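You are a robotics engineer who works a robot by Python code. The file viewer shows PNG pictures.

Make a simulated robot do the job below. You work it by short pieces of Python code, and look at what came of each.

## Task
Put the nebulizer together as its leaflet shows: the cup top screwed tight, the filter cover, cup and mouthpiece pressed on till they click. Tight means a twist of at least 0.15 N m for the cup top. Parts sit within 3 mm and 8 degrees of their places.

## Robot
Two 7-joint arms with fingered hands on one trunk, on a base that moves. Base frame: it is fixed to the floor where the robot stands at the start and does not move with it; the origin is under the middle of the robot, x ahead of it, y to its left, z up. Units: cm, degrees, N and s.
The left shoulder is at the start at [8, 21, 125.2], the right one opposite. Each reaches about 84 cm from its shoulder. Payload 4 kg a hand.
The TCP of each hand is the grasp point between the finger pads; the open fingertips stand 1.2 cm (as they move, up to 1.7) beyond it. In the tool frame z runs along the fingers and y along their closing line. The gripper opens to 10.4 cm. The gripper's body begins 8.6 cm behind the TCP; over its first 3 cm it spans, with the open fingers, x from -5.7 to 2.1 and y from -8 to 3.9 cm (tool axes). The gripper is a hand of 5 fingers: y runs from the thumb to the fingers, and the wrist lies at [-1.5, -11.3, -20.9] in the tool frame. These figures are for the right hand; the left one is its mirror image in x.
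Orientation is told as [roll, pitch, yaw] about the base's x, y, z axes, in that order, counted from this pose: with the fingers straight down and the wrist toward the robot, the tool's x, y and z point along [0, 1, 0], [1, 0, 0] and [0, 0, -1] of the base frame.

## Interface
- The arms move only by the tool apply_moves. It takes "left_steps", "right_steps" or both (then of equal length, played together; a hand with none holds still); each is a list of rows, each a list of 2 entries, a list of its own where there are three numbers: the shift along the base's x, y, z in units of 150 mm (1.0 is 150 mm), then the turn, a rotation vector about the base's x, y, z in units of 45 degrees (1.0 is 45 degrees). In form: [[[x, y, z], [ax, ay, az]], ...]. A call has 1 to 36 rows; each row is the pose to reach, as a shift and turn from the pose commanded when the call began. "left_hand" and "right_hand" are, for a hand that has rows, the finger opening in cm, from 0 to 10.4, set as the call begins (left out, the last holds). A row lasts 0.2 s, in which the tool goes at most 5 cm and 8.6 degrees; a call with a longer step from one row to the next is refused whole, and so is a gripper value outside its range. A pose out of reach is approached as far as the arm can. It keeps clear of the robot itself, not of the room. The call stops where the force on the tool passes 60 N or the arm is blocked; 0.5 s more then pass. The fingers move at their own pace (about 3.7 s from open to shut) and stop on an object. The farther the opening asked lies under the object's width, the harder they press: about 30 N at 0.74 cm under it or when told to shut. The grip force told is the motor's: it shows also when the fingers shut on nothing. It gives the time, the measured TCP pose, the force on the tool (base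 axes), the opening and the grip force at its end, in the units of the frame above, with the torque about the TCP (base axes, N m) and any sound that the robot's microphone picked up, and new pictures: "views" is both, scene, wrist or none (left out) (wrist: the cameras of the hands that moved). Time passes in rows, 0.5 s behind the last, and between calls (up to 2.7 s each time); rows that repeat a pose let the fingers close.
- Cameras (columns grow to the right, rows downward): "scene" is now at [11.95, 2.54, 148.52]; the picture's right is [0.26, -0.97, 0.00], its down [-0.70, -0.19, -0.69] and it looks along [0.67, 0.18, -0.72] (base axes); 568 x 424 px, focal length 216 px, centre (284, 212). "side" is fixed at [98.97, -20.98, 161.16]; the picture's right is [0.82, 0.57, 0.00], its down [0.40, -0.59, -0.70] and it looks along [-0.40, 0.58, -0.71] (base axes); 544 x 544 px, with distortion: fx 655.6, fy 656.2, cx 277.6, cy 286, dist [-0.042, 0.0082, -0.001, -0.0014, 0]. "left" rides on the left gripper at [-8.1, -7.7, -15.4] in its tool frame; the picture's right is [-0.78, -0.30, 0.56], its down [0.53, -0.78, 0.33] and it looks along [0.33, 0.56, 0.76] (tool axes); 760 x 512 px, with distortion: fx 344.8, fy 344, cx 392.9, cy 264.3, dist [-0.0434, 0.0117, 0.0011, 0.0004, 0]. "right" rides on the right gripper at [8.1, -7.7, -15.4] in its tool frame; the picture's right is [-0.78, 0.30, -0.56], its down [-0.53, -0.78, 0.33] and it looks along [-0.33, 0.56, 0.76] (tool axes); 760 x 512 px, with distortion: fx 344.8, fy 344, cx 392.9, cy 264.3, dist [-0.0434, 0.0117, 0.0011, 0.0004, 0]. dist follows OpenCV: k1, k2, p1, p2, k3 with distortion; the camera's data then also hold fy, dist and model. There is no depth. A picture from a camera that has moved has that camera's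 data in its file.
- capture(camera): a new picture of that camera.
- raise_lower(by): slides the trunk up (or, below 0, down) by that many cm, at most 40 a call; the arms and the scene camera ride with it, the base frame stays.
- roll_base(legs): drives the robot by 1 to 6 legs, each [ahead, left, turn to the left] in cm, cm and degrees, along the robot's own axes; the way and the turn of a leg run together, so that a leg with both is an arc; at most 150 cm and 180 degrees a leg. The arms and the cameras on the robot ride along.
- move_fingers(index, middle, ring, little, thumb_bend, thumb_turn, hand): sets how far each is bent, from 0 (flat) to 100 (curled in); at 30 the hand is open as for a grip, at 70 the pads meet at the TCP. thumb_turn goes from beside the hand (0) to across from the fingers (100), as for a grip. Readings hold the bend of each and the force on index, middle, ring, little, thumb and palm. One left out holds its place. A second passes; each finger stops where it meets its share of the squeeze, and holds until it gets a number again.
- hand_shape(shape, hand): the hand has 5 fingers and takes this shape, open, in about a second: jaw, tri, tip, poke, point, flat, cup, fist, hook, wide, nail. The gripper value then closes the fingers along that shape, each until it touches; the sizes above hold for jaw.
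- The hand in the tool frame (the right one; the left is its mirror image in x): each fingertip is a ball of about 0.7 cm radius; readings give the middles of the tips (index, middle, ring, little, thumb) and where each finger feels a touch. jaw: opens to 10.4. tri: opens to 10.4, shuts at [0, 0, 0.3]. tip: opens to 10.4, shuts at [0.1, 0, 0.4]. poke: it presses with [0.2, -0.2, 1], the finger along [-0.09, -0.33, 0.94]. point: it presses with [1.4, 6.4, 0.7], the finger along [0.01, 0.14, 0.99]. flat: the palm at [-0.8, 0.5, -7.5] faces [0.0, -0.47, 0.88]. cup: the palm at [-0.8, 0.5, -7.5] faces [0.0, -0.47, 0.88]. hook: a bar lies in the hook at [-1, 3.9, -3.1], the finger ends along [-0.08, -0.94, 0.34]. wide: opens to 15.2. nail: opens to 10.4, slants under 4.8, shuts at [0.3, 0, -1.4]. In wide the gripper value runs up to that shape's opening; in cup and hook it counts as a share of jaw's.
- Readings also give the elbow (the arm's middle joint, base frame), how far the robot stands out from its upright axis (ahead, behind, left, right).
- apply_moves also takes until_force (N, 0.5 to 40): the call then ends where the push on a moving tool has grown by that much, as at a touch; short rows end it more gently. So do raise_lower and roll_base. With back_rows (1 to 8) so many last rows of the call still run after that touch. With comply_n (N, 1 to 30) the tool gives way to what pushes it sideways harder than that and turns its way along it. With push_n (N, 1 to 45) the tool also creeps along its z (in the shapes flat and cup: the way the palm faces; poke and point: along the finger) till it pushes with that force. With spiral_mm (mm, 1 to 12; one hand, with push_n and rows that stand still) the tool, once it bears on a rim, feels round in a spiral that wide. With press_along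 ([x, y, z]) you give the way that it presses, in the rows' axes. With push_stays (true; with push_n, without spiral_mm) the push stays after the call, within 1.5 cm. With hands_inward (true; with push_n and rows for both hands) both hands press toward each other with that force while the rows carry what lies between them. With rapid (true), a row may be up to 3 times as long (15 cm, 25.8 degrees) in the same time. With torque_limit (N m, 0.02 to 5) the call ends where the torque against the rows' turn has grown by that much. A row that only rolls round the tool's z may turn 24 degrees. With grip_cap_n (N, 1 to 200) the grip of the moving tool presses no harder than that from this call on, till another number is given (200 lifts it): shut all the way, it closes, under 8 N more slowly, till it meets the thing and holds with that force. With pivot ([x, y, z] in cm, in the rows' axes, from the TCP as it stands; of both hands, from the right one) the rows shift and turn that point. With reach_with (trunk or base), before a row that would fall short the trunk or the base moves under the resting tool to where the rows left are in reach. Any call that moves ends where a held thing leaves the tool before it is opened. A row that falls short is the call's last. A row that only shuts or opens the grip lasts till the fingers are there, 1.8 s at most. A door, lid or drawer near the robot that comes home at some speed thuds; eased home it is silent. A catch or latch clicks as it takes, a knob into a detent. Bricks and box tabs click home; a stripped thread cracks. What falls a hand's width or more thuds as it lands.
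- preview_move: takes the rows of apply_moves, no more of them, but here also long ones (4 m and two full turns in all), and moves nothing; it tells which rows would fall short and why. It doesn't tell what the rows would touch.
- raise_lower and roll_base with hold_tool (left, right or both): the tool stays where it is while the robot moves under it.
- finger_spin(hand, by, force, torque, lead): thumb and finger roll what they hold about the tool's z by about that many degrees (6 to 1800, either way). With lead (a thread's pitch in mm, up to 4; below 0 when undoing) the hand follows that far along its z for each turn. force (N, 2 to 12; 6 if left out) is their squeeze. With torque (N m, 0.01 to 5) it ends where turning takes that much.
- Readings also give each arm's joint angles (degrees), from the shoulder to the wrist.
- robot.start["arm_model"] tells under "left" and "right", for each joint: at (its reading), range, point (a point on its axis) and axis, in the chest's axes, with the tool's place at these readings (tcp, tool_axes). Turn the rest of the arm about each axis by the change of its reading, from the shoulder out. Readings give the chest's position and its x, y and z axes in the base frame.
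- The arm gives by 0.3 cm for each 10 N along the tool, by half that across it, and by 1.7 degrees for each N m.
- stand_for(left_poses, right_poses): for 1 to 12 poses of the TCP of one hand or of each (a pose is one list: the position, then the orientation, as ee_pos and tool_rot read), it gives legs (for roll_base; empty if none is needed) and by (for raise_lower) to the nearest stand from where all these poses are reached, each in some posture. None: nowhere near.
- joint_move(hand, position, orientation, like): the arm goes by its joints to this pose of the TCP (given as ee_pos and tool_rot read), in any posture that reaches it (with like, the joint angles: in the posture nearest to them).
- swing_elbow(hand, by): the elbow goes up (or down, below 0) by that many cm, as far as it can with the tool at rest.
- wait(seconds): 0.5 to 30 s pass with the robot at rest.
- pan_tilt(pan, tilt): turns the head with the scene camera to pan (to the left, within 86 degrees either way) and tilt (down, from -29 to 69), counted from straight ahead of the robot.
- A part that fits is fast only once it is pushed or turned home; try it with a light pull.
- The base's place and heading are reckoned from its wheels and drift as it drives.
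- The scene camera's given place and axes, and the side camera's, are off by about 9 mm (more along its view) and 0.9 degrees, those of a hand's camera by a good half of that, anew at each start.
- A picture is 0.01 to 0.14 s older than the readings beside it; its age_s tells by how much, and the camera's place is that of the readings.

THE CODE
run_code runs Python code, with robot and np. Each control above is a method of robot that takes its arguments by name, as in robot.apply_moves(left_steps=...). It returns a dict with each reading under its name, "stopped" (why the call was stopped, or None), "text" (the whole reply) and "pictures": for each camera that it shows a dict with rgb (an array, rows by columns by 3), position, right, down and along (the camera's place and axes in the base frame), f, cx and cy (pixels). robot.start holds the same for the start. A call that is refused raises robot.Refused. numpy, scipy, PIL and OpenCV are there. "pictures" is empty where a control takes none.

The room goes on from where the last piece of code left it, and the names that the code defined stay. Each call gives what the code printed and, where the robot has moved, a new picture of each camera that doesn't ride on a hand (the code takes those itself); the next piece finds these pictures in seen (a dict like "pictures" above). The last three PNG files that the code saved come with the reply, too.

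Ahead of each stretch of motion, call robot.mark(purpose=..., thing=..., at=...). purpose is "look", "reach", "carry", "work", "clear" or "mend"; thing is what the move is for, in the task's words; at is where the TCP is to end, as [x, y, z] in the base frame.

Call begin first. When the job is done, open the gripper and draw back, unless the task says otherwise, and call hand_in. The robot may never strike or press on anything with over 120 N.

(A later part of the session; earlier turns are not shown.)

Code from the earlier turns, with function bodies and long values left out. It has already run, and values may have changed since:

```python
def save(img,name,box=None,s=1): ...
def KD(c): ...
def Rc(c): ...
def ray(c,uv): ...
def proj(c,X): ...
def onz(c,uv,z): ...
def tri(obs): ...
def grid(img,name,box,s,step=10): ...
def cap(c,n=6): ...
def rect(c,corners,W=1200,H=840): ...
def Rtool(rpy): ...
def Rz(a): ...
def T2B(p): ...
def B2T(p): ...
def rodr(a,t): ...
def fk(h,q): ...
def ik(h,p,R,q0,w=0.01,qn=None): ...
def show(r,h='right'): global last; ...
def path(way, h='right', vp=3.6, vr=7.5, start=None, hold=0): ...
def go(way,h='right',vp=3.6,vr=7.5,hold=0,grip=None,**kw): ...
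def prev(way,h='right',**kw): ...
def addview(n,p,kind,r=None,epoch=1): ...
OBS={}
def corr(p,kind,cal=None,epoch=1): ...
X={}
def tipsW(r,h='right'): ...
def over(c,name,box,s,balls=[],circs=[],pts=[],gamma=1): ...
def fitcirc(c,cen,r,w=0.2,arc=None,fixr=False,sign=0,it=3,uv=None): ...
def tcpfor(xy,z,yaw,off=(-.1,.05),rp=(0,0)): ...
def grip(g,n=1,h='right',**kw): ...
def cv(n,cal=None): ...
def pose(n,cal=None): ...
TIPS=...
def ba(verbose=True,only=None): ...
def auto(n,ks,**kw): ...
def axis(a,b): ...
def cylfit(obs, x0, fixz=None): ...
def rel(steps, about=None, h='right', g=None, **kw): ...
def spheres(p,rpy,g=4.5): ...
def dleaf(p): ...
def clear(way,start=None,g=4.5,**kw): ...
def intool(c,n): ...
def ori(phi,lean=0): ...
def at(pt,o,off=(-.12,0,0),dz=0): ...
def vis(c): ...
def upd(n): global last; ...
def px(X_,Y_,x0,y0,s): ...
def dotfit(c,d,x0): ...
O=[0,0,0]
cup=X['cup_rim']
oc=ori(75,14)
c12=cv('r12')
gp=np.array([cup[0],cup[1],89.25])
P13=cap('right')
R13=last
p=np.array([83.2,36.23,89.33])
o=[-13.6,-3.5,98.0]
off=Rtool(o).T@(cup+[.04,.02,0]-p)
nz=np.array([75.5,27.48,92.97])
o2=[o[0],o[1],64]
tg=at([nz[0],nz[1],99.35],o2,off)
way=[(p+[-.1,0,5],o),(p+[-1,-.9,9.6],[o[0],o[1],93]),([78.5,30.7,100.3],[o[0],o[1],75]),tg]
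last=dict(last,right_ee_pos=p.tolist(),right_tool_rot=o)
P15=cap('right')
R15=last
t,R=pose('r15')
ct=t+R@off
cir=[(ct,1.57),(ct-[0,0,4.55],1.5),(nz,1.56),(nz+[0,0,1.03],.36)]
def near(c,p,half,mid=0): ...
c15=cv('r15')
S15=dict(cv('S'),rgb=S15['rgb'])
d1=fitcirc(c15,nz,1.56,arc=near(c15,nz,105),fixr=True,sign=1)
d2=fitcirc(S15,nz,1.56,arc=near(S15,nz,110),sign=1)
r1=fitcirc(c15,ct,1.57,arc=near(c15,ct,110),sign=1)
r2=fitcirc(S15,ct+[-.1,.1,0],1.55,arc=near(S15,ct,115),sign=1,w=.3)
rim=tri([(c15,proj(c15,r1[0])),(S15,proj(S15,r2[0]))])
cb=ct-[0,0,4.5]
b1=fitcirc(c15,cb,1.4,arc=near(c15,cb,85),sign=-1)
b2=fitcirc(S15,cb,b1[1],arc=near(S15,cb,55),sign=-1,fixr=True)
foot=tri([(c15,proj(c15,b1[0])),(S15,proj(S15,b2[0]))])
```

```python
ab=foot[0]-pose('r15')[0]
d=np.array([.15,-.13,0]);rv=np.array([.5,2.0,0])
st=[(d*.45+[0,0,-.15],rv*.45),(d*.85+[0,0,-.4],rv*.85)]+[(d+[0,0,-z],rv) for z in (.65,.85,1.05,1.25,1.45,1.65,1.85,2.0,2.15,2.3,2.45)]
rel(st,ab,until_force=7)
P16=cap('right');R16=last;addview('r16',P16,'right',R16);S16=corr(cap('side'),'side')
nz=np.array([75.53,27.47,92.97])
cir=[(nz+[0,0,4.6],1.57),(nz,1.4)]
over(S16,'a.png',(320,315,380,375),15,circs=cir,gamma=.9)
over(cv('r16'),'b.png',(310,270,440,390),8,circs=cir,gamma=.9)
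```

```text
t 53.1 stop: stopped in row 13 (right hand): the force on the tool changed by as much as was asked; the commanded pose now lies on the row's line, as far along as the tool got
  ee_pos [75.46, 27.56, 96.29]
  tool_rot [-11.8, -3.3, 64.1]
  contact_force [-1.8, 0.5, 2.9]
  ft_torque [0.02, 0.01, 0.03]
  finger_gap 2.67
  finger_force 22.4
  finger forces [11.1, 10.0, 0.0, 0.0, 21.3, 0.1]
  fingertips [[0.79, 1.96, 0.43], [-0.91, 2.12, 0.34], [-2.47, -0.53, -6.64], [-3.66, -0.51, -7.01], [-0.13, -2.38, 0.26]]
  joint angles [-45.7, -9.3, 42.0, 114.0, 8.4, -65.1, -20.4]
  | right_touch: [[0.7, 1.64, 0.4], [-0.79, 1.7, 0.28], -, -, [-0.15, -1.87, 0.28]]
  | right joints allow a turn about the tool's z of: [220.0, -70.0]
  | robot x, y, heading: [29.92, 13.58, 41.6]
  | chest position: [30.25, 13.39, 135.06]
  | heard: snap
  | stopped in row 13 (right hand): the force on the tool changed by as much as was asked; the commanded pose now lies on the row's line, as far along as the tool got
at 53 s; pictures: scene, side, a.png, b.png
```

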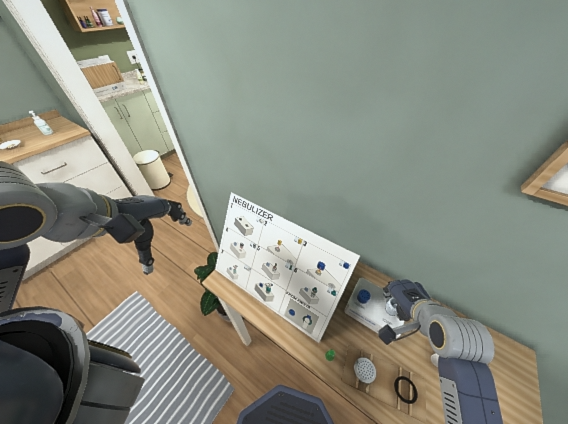

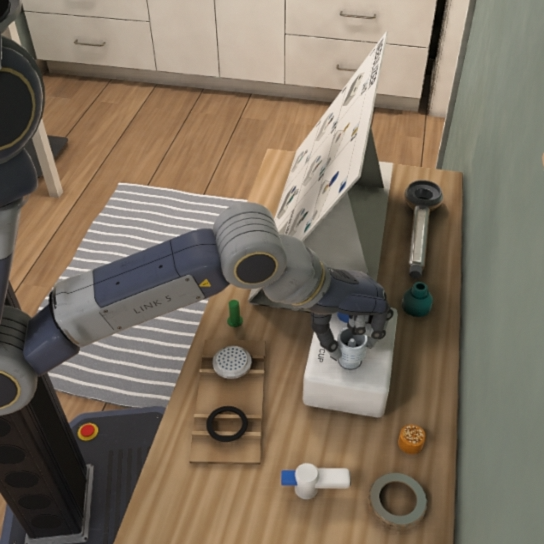

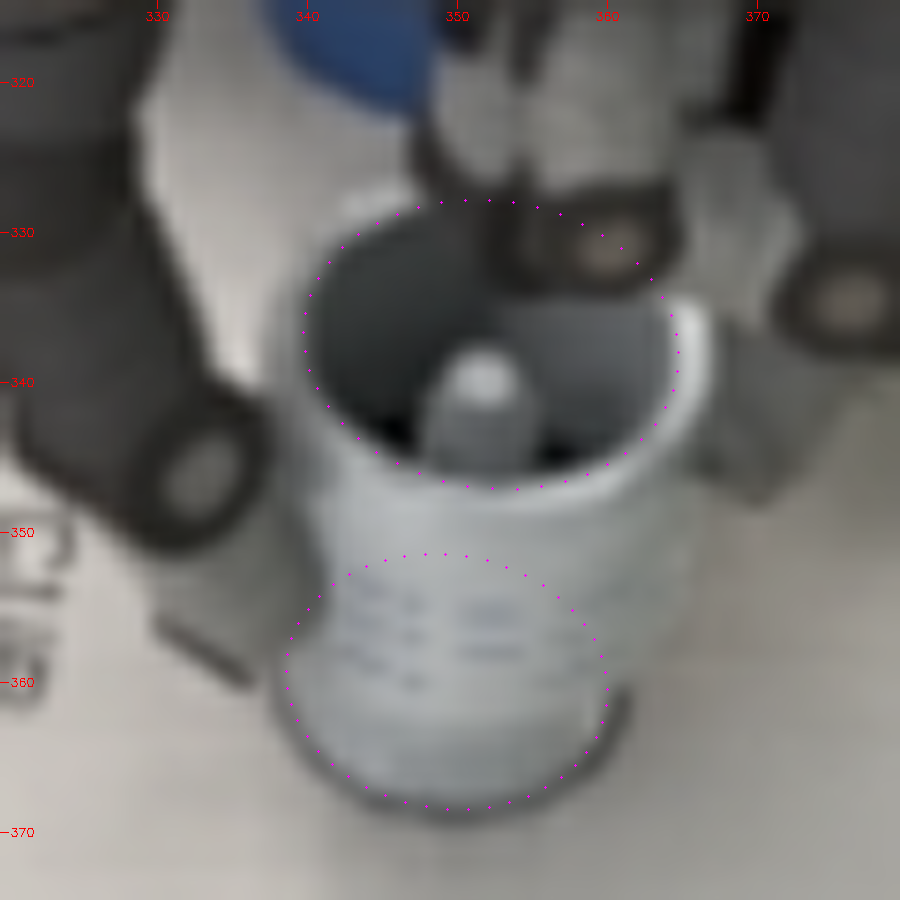

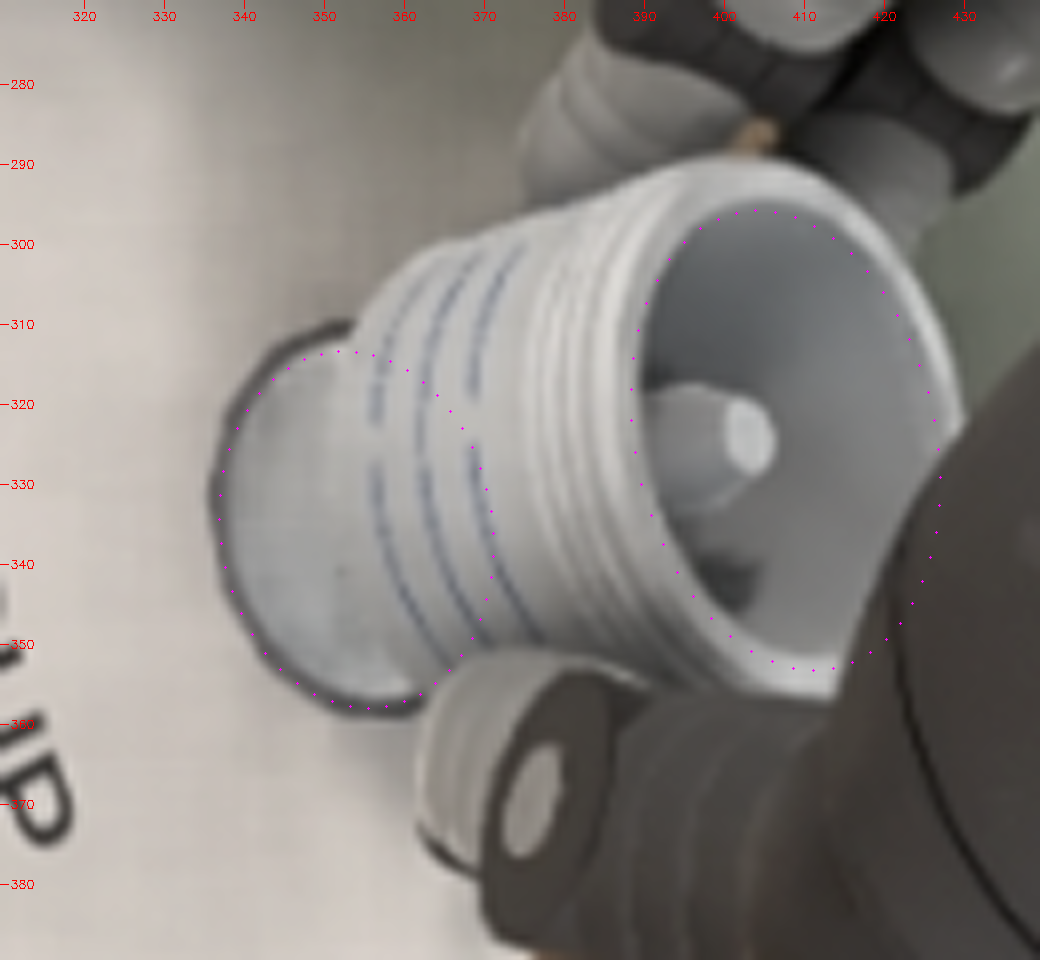

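```python
robot.mark(purpose='work',thing='cup',at=[75.45,27.56,96.5])
rel([([-.04,.01,z],O) for z in (.15,.3,.38,.38)])
bt=X['baffle_top'];ob_=ori(35,0);gp=np.array([bt[0],bt[1],89.92])
p=last['right_ee_pos'];o=last['right_tool_rot']
way=[([p[0],p[1],99.8],o),([69,27.6,101],[-8,-2,62]),at(gp+[1.5,-.5,0],ob_,dz=8),at(gp,ob_,dz=3.6)]
clear(way+[at(gp,ob_)],g=3.2);prev(way+[at(gp,ob_)])
```

```text
t 54.0 stop: None
  ee_pos [75.46, 27.52, 96.32]
  tool_rot [-11.8, -3.2, 64.2]
  contact_force [-1.9, 0.5, -6.4]
  ft_torque [-0.01, 0.04, 0.05]
  finger_gap 2.6
  finger_force 22.0
  finger forces [11.1, 8.7, 0.1, 0.0, 19.9, 0.0]
  fingertips [[0.79, 1.96, 0.43], [-0.9, 2.06, 0.46], [-2.47, -0.53, -6.64], [-3.66, -0.51, -7.01], [-0.03, -2.38, 0.28]]
  joint angles [-45.6, -9.2, 42.2, 114.2, 8.6, -65.6, -20.8]
  | right_touch: [[0.74, 1.64, 0.4], [-0.78, 1.67, 0.37], -, -, [0.0, -1.86, 0.35]]
  | right joints allow a turn about the tool's z of: [220.0, -70.0]
  | robot x, y, heading: [29.92, 13.58, 41.6]
  | chest position: [30.31, 13.46, 135.06]
11 {'leaf': (np.float64(1.5), 'idx', 10), 'wall': (np.float64(11.4), 'curl', 0)}
11 every row is in reach
right fingertips at the last pose, as now bent (base frame): [[55.4, 31.4, 89.8], [57.0, 30.5, 89.8], [56.9, 27.5, 96.8], [57.9, 26.8, 97.3], [53.8, 27.2, 89.9]]
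at 54 s; pictures: scene, side
```

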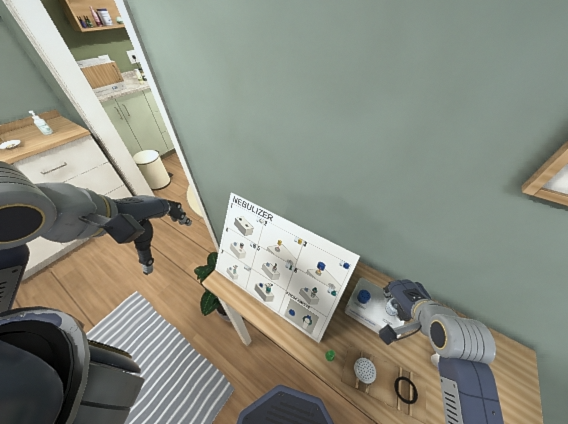

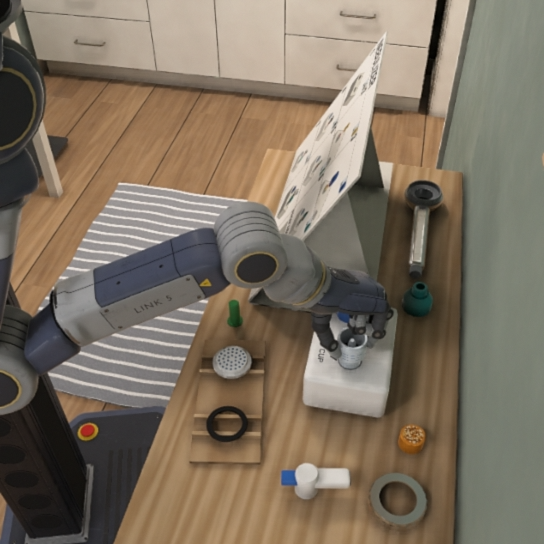

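```python
robot.mark(purpose='clear',thing='cup',at=[75.45,27.55,99.8])
rel([(O,O)]*3+[([0,0,z],O) for z in (.5,1.8,3.5)],g=5.0)
robot.mark(purpose='reach',thing='green insert (baffle)',at=at(gp,ob_)[0])
way=[([69,27.6,100.6],[-8,-2,62]),at(gp+[1.5,-.5,0],ob_,dz=8),at(gp,ob_,off=(-.05,0,0),dz=3.6)]
go(way,vp=2.8,vr=6,grip=3.2)
P17=cap('right');R17=last;addview('r17',P17,'right',R17);S17=corr(cap('side'),'side')
cir2=[(bt,.7),(X['baffle_bot'],1.05)]
over(S17,'a.png',(190,250,400,400),6,circs=cir+cir2,gamma=.9)
over(cv('r17'),'b.png',(0,0,760,512),1.7,pts=vis(cv('r17')),gamma=.8)
over(cv('r17'),'c.png',(290,260,450,410),6,circs=cir2,gamma=.8)
```

```text
t 57.3 stop: None
  ee_pos [75.46, 27.4, 100.2]
  tool_rot [-11.8, -3.4, 63.9]
  contact_force [-1.1, -0.2, 0.2]
  ft_torque [0.0, 0.02, 0.01]
  finger_gap 4.91
  finger_force 0.2
  finger forces [0.0, 0.0, 0.0, 0.0, 0.0, 0.0]
  fingertips [[0.91, 3.18, 0.54], [-0.86, 3.24, 0.35], [-2.54, -0.65, -5.62], [-3.64, -0.77, -6.12], [-0.07, -3.25, 0.25]]
  joint angles [-44.3, -4.5, 44.0, 119.2, 8.0, -74.2, -23.8]
  | right joints allow a turn about the tool's z of: [230.0, -60.0]
  | robot x, y, heading: [29.92, 13.58, 41.6]
  | chest position: [30.28, 13.45, 135.06]
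t 60.0 stop: None
  ee_pos [55.01, 29.25, 93.4]
  tool_rot [0.1, 0.2, 57.6]
  contact_force [0.6, -0.5, 0.0]
  ft_torque [0.0, -0.03, -0.01]
  finger_gap 3.14
  finger_force 0.0
  finger forces [0.0, 0.1, 0.0, 0.0, 0.0, 0.1]
  fingertips [[0.82, 2.3, 0.4], [-0.84, 2.26, 0.42], [-2.54, -0.65, -5.62], [-3.83, -0.74, -6.1], [0.03, -2.44, 0.29]]
  joint angles [-57.7, -23.1, 6.4, 120.9, -19.7, -68.1, 38.8]
  | right joints allow a turn about the tool's z of: [60.0, -100.0]
  | robot x, y, heading: [29.92, 13.58, 41.6]
  | chest position: [30.26, 13.4, 135.05]
at 60 s; pictures: scene, side, a.png, b.png, c.png
```

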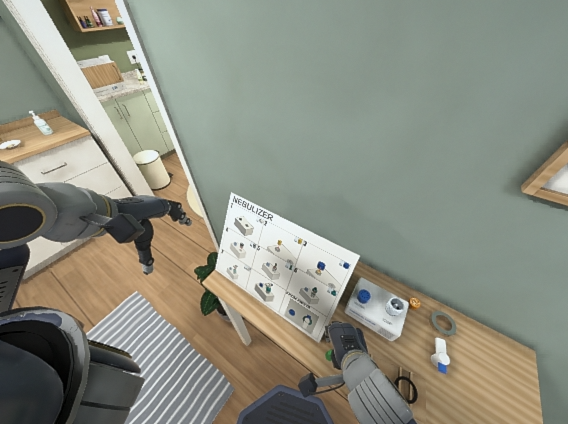

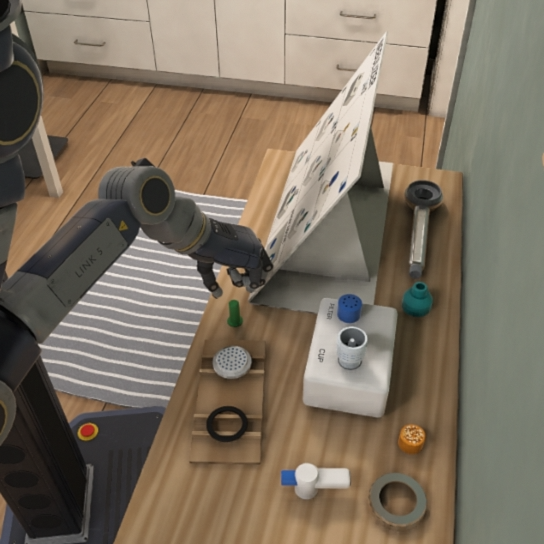

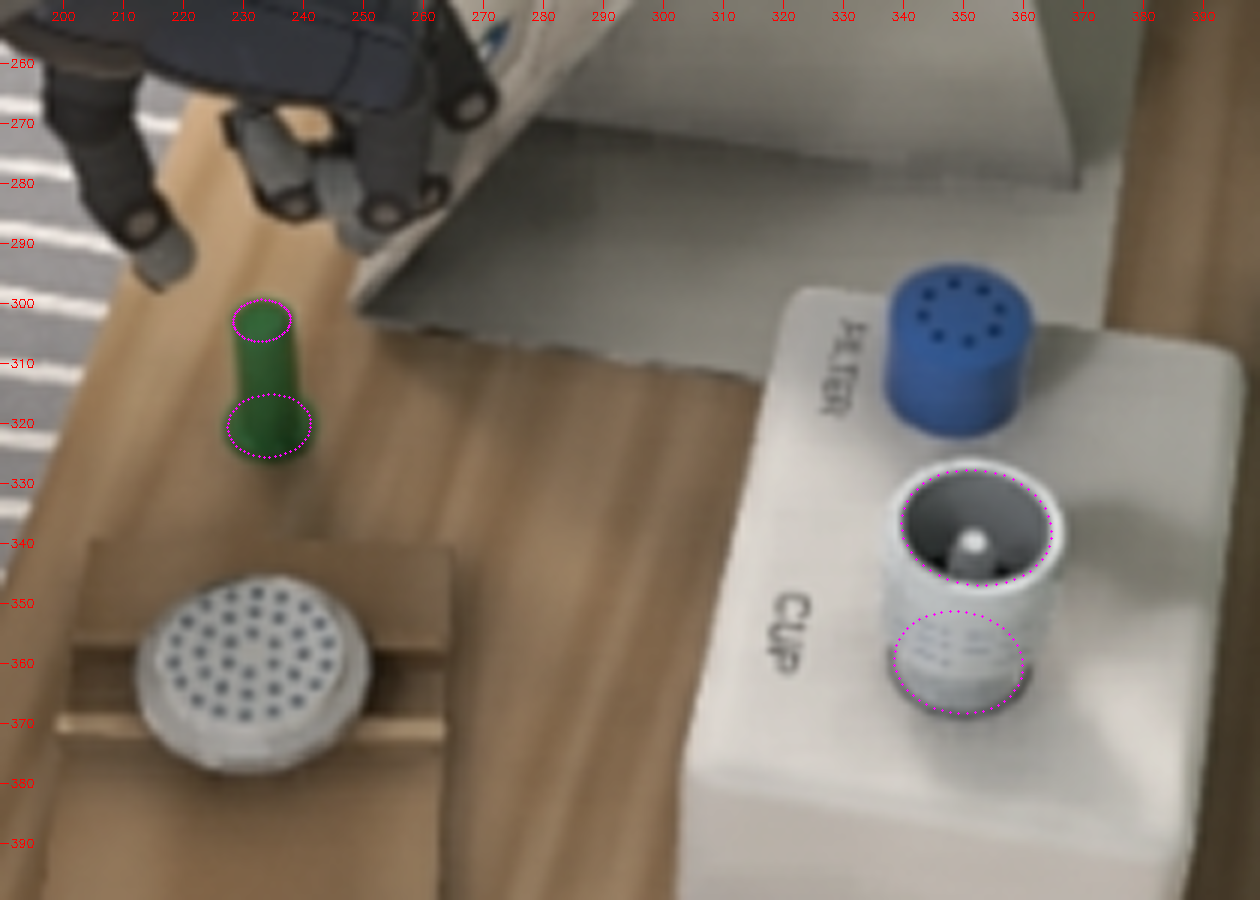

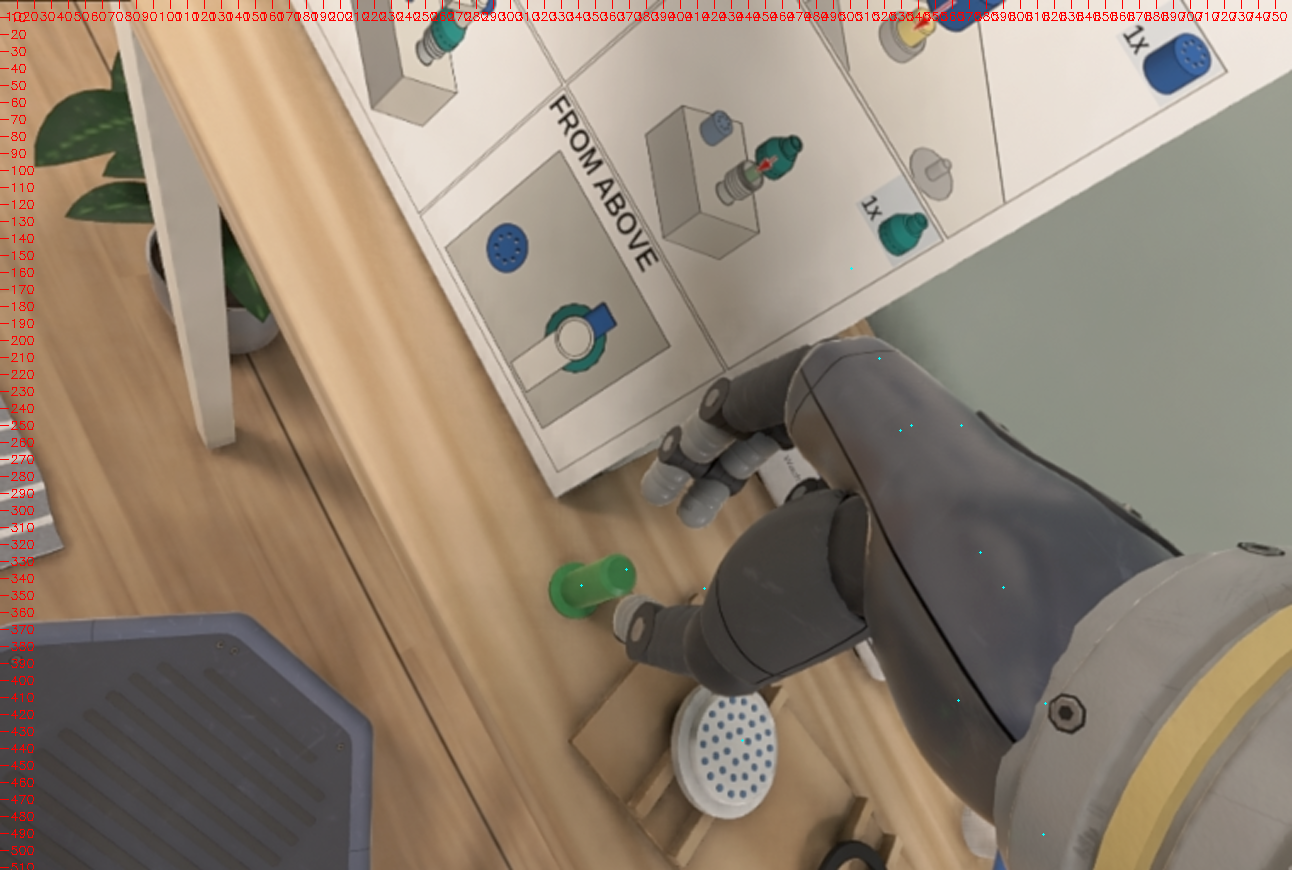

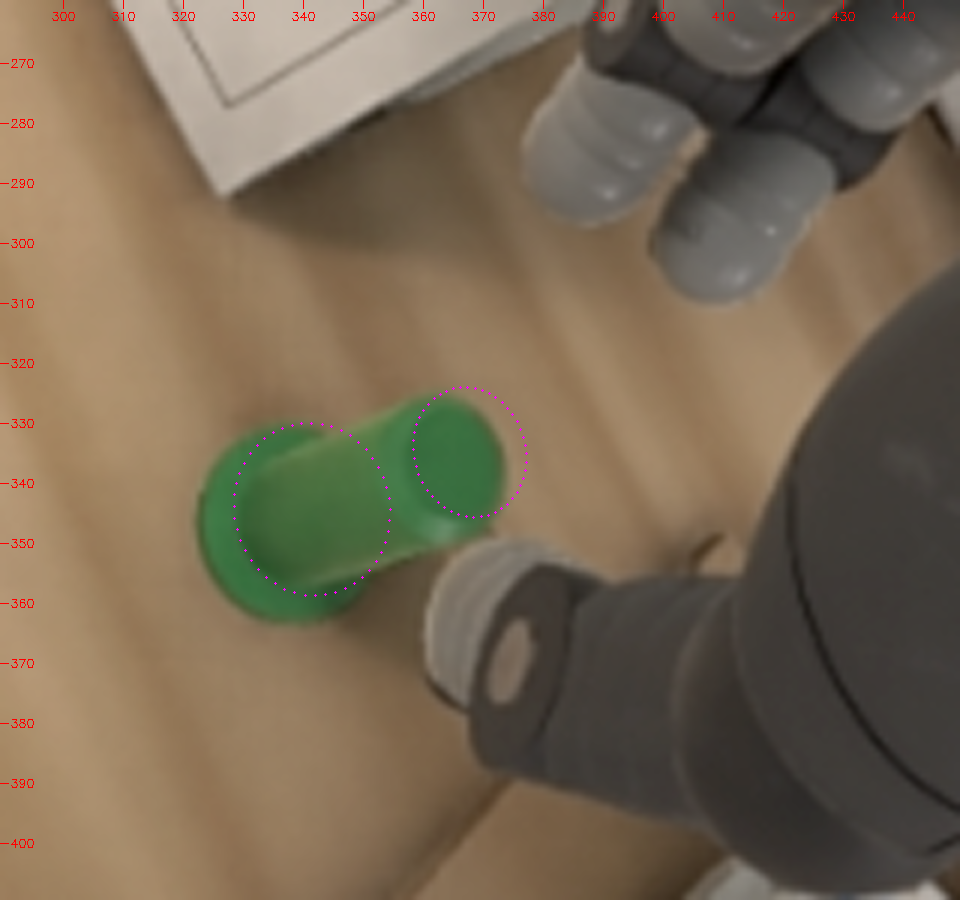

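```python
c17=cv('r17')
a=fitcirc(c17,bt,.6,uv=(365,335.8),sign=1);print(a)
b=fitcirc(c17,X['baffle_bot'],1.18,uv=(338,346.5),arc=near(c17,bt,105));print(b)
OBS['baffle_top']['r17']=tuple(proj(c17,a[0]));OBS['baffle_bot']['r17']=tuple(proj(c17,b[0]))
OBS['baffle_top']['S']=(233.2,302.3);OBS['baffle_top'].pop('r0')
b=fitcirc(cv('S'),X['baffle_bot'],1.18,arc=near(cv('S'),bt,105));print(b);OBS['baffle_bot']['S']=tuple(proj(cv('S'),b[0]))
OBS['board3']={'S':(204,339.3),'r17':(571/1.7-.2,741/1.7-.2),'l0':(497.2,185.2)}
OBS['lBR']={'S':(247.7,299.7),'r17':(326,292.3),'r5':(50/1.6-.2,630/1.6-.2)}
TIPS.append(('S',(216.4,292.6),'r17',4,.8))
ba(only=['cupdisc','neck_top','baffle_top','baffle_bot','mouth_top']);print(pose('r17')[0])
bt=X['baffle_top']
over(cv('r17'),'c.png',(310,310,390,380),12,circs=[(bt,.6),(bt-[0,0,.3],.8),(X['baffle_bot'],1.18),(X['baffle_bot'],.8)],gamma=.8)
over(cv('r7'),'b.png',(305,410,415,510),9,circs=[(X['cup_rim']-[0,0,z],1.57) for z in (0,2.5,3)],gamma=.8)
```

```text
(array([54.98870379, 29.02352309, 90.06739134]), np.float64(0.6222522194383218), 0.012470917212909605, np.float64(1.0))
(array([54.81781008, 28.96471103, 86.16068372]), np.float64(1.1810246543673495), 0.00624785834157382, np.float64(1.0))
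(array([55.26062266, 29.08622258, 86.16068372]), np.float64(1.1784928321799253), 0.006263504022298361, np.float64(1.0))
S rms 0.19 {} 
r0 rms 0.43 {'mouth_top': [0.4, -1.0], 'steel': [0.3, 1.0]} [ 0.   -0.01  0.01  0.01 -0.03  0.02]
l0 rms 0.58 {'baffle_bot': [0.8, 1.0], 'mouth_top': [-0.8, -1.5], 'board1': [-0.7, -0.9]} [-0.01  0.    0.   -0.03  0.   -0.01]
r1 rms 0.27 {} [ 0.    0.04 -0.02  0.02  0.03 -0.05]
r2 rms 0.58 {'cup_rim': [0.9, 1.7]} [ 0.07 -0.01  0.   -0.05 -0.05 -0.11]
r3 rms 0.22 {} [ 0.02  0.01 -0.06 -0.    0.02 -0.  ]
r5 rms 0.28 {} [-0.09 -0.04 -0.07  0.01  0.06  0.04]
r7 rms 0.1 {} [-0.    0.01 -0.03 -0.01 -0.    0.  ]
r10 rms 0.29 {} [-0.06 -0.04  0.07 -0.11  0.09  0.06]
r12 rms 0.16 {} [-0.   -0.03  0.01  0.01 -0.05 -0.01]
r15 rms 0.16 {} [-0.02  0.    0.03  0.05  0.01  0.04]
r17 rms 0.34 {'lBR': [0.3, -0.8]} [ 0.1   0.07  0.04  0.12 -0.08 -0.02]
side [-1.73 -0.69  0.12  0.72 -0.25  0.05]
right [ 0.17  0.12 -0.94 -0.01  0.07 -0.74]
{'cupdisc': [75.57, 27.49, 92.93], 'baffle_top': [55.13, 29.12, 90.05], 'baffle_bot': [55.13, 29.12, 85.86], 'mouth_top': [78.79, 12.18, 89.82], 'neck_top': [76.52, 47.77, 90.11]}
[55.10810095 29.31617576 93.44096669]
at 60 s; pictures: c.png, b.png
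```

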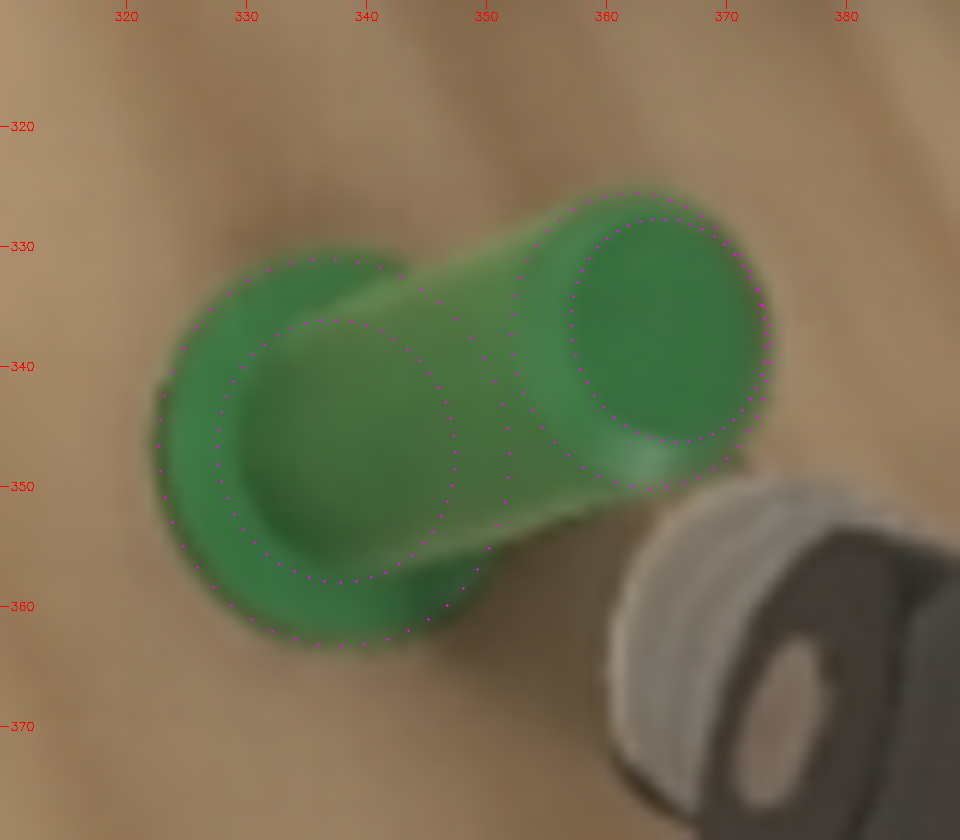

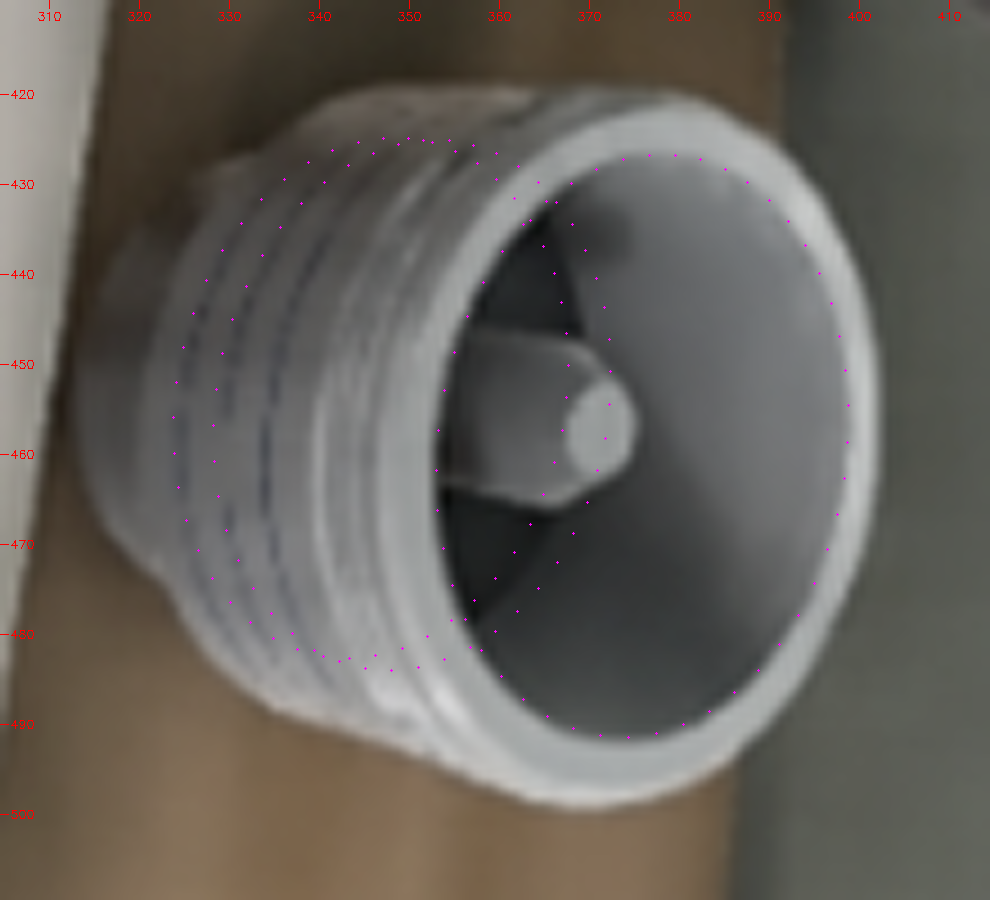

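```python
upd('r17');gp=np.array([bt[0],bt[1],89.73])
go([at(gp,ob_,off=(0,0.03,0))],vp=.9,until_force=4)
P18=cap('right');R18=last;addview('r18',P18,'right',R18)
c=cv('r18');a=fitcirc(c,bt,.61,sign=1,w=.25);t,R=pose('r18');print(a,'in tool',R.T@(a[0]-t))
over(cv('r18'),'a.png',(320,260,450,390),7,pts=vis(cv('r18')),gamma=.8,balls=tipsW(R18))
```

```text
t 61.9 stop: None
  ee_pos [55.15, 29.08, 89.85]
  tool_rot [0.2, 0.1, 57.6]
  contact_force [-0.6, 0.3, -0.6]
  ft_torque [0.02, -0.01, 0.0]
  finger_gap 3.14
  finger_force 0.0
  finger forces [0.1, 0.0, 0.0, 0.0, 0.0, 0.0]
  fingertips [[0.82, 2.3, 0.4], [-0.84, 2.26, 0.42], [-2.54, -0.65, -5.62], [-3.83, -0.74, -6.1], [0.03, -2.44, 0.29]]
  joint angles [-56.9, -24.6, 5.7, 114.7, -21.0, -60.8, 41.8]
  | right joints allow a turn about the tool's z of: [70.0, -90.0]
  | robot x, y, heading: [29.92, 13.58, 41.6]
  | chest position: [30.26, 13.39, 135.05]
(array([55.26935503, 29.11942105, 90.05061751]), np.float64(0.6019558559793565), 0.014109693436441528, np.float64(1.0)) in tool [-0.07895057  0.09688762 -0.20106373]
at 62 s; pictures: scene, side, a.png
```

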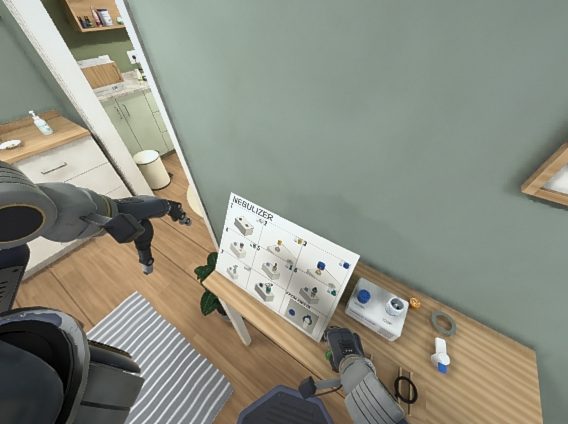

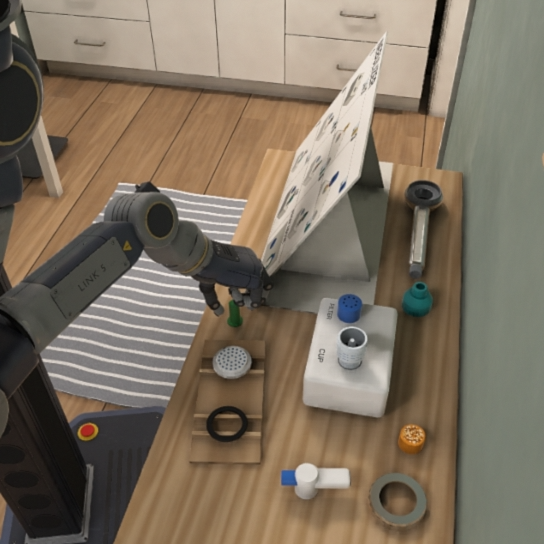

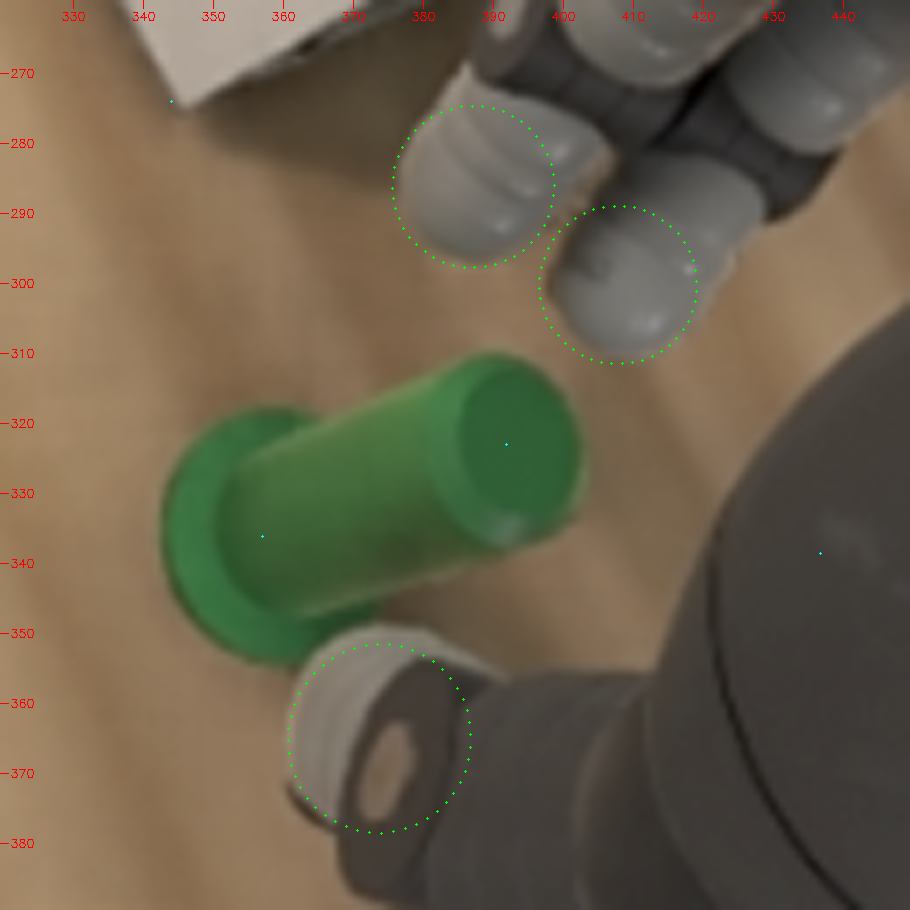

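```python
grip(0.4,grip_cap_n=8)
P19=cap('right');R19=last;addview('r19',P19,'right',R19)
over(cv('r19'),'a.png',(320,260,450,390),7,pts=vis(cv('r19')),gamma=.8)
```

```text
t 63.6 stop: None
  ee_pos [55.15, 29.07, 89.88]
  tool_rot [0.2, 0.1, 57.6]
  contact_force [0.4, -0.5, 0.6]
  ft_torque [0.0, -0.04, -0.01]
  finger_gap 0.81
  finger_force 5.7
  finger forces [2.2, 2.9, 0.1, 0.0, 5.0, 0.1]
  fingertips [[0.86, 1.3, 0.33], [-0.83, 1.12, 0.39], [-2.57, -0.74, -5.96], [-3.6, -0.76, -6.55], [0.07, -1.13, 0.3]]
  joint angles [-56.9, -24.6, 5.7, 114.8, -21.0, -60.9, 41.8]
  | right_touch: [[0.62, 0.9, 0.36], [-0.49, 0.82, 0.37], -, -, [0.04, -0.52, 0.27]]
  | right joints allow a turn about the tool's z of: [70.0, -90.0]
  | robot x, y, heading: [29.92, 13.58, 41.6]
  | chest position: [30.26, 13.39, 135.05]
at 64 s; pictures: scene, side, a.png
```

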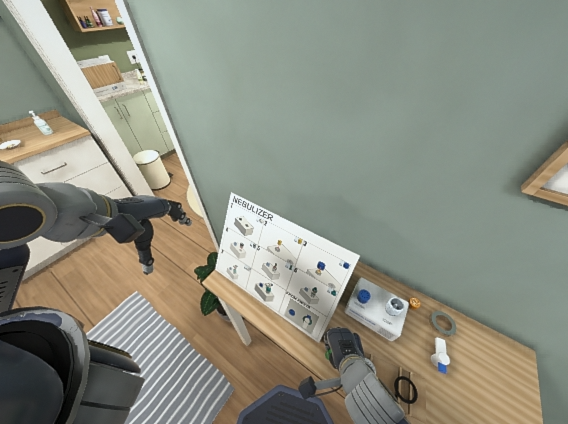

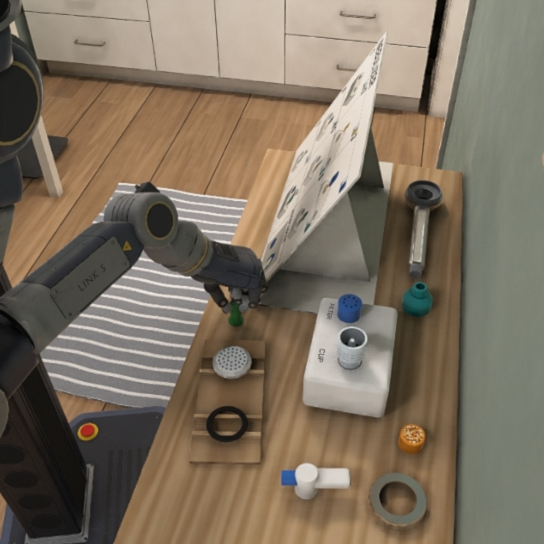

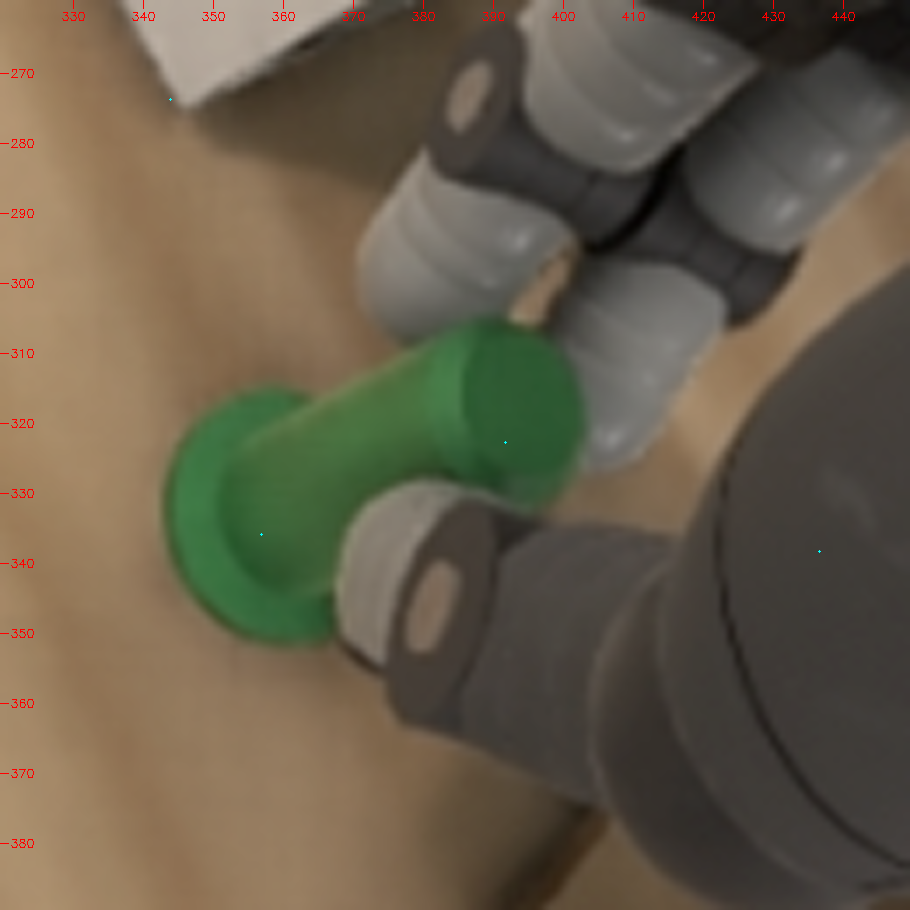

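```python
p=np.array(R19['right_ee_pos']);o=[0,0,57.5]
nz=X['cupdisc'].copy();off=np.array([0,.3,-.25])
tg=at([nz[0],nz[1],102.5],[0,0,60],off)
way=[(p+[0,-.2,3.5],o),([60,26.5,100],o),([70,26.5,104],[0,0,59]),tg]
clear(way,g=1);prev(way)
robot.mark(purpose='carry',thing='green insert (baffle)',at=[tg[0][0],tg[0][1],98.8])
go(way,vp=2.6,vr=6)
P20=cap('right');R20=last;addview('r20',P20,'right',R20);S20=corr(cap('side'),'side')
auto('r20',['neck_top'])
t,R=pose('r20');ct=t+R@off;rimc=nz+[0,0,4.6]
cir=[(ct,.61),(ct-[0,0,4.2],1.18),(rimc,1.57)]
over(S20,'a.png',(320,295,385,360),14,circs=cir,gamma=.8)
over(cv('r20'),'b.png',(310,270,440,390),8,circs=cir,gamma=.9)
over(cv('r20'),'c.png',(0,0,760,512),1.6,pts=vis(cv('r20')))
```

```text
10 {'leaf': (np.float64(3.2), 'idx', 0), 'wall': (np.float64(11.0), 'curl', 9)}
10 every row is in reach
right fingertips at the last pose, as now bent (base frame): [[75.3, 28.8, 101.7], [76.7, 27.8, 101.7], [77.2, 25.4, 108.1], [78.2, 24.9, 108.7], [74.9, 26.3, 101.8]]
t 66.7 stop: None
  ee_pos [75.54, 27.29, 102.15]
  tool_rot [-0.3, 0.1, 60.0]
  contact_force [-0.4, 0.3, -0.2]
  ft_torque [-0.01, -0.02, 0.03]
  finger_gap 0.8
  finger_force 5.8
  finger forces [2.7, 3.2, 0.0, 0.1, 4.7, 0.0]
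  fingertips [[0.86, 1.3, 0.33], [-0.92, 1.14, 0.42], [-2.58, -0.44, -6.46], [-3.68, -0.56, -6.98], [0.07, -1.13, 0.3]]
  joint angles [-37.1, 8.0, 48.3, 117.6, 12.0, -90.4, -27.9]
  | right_touch: [[0.56, 0.87, 0.36], [-0.56, 0.83, 0.39], -, -, [0.0, -0.5, 0.29]]
  | right joints allow a turn about the tool's z of: [230.0, -50.0]
  | robot x, y, heading: [29.92, 13.58, 41.6]
  | chest position: [30.31, 13.46, 135.09]
neck_top r20 r 0.64 med 0.009 1.0 d [ 0.02 -0.04] True
at 67 s; pictures: scene, side, a.png, b.png, c.png
```

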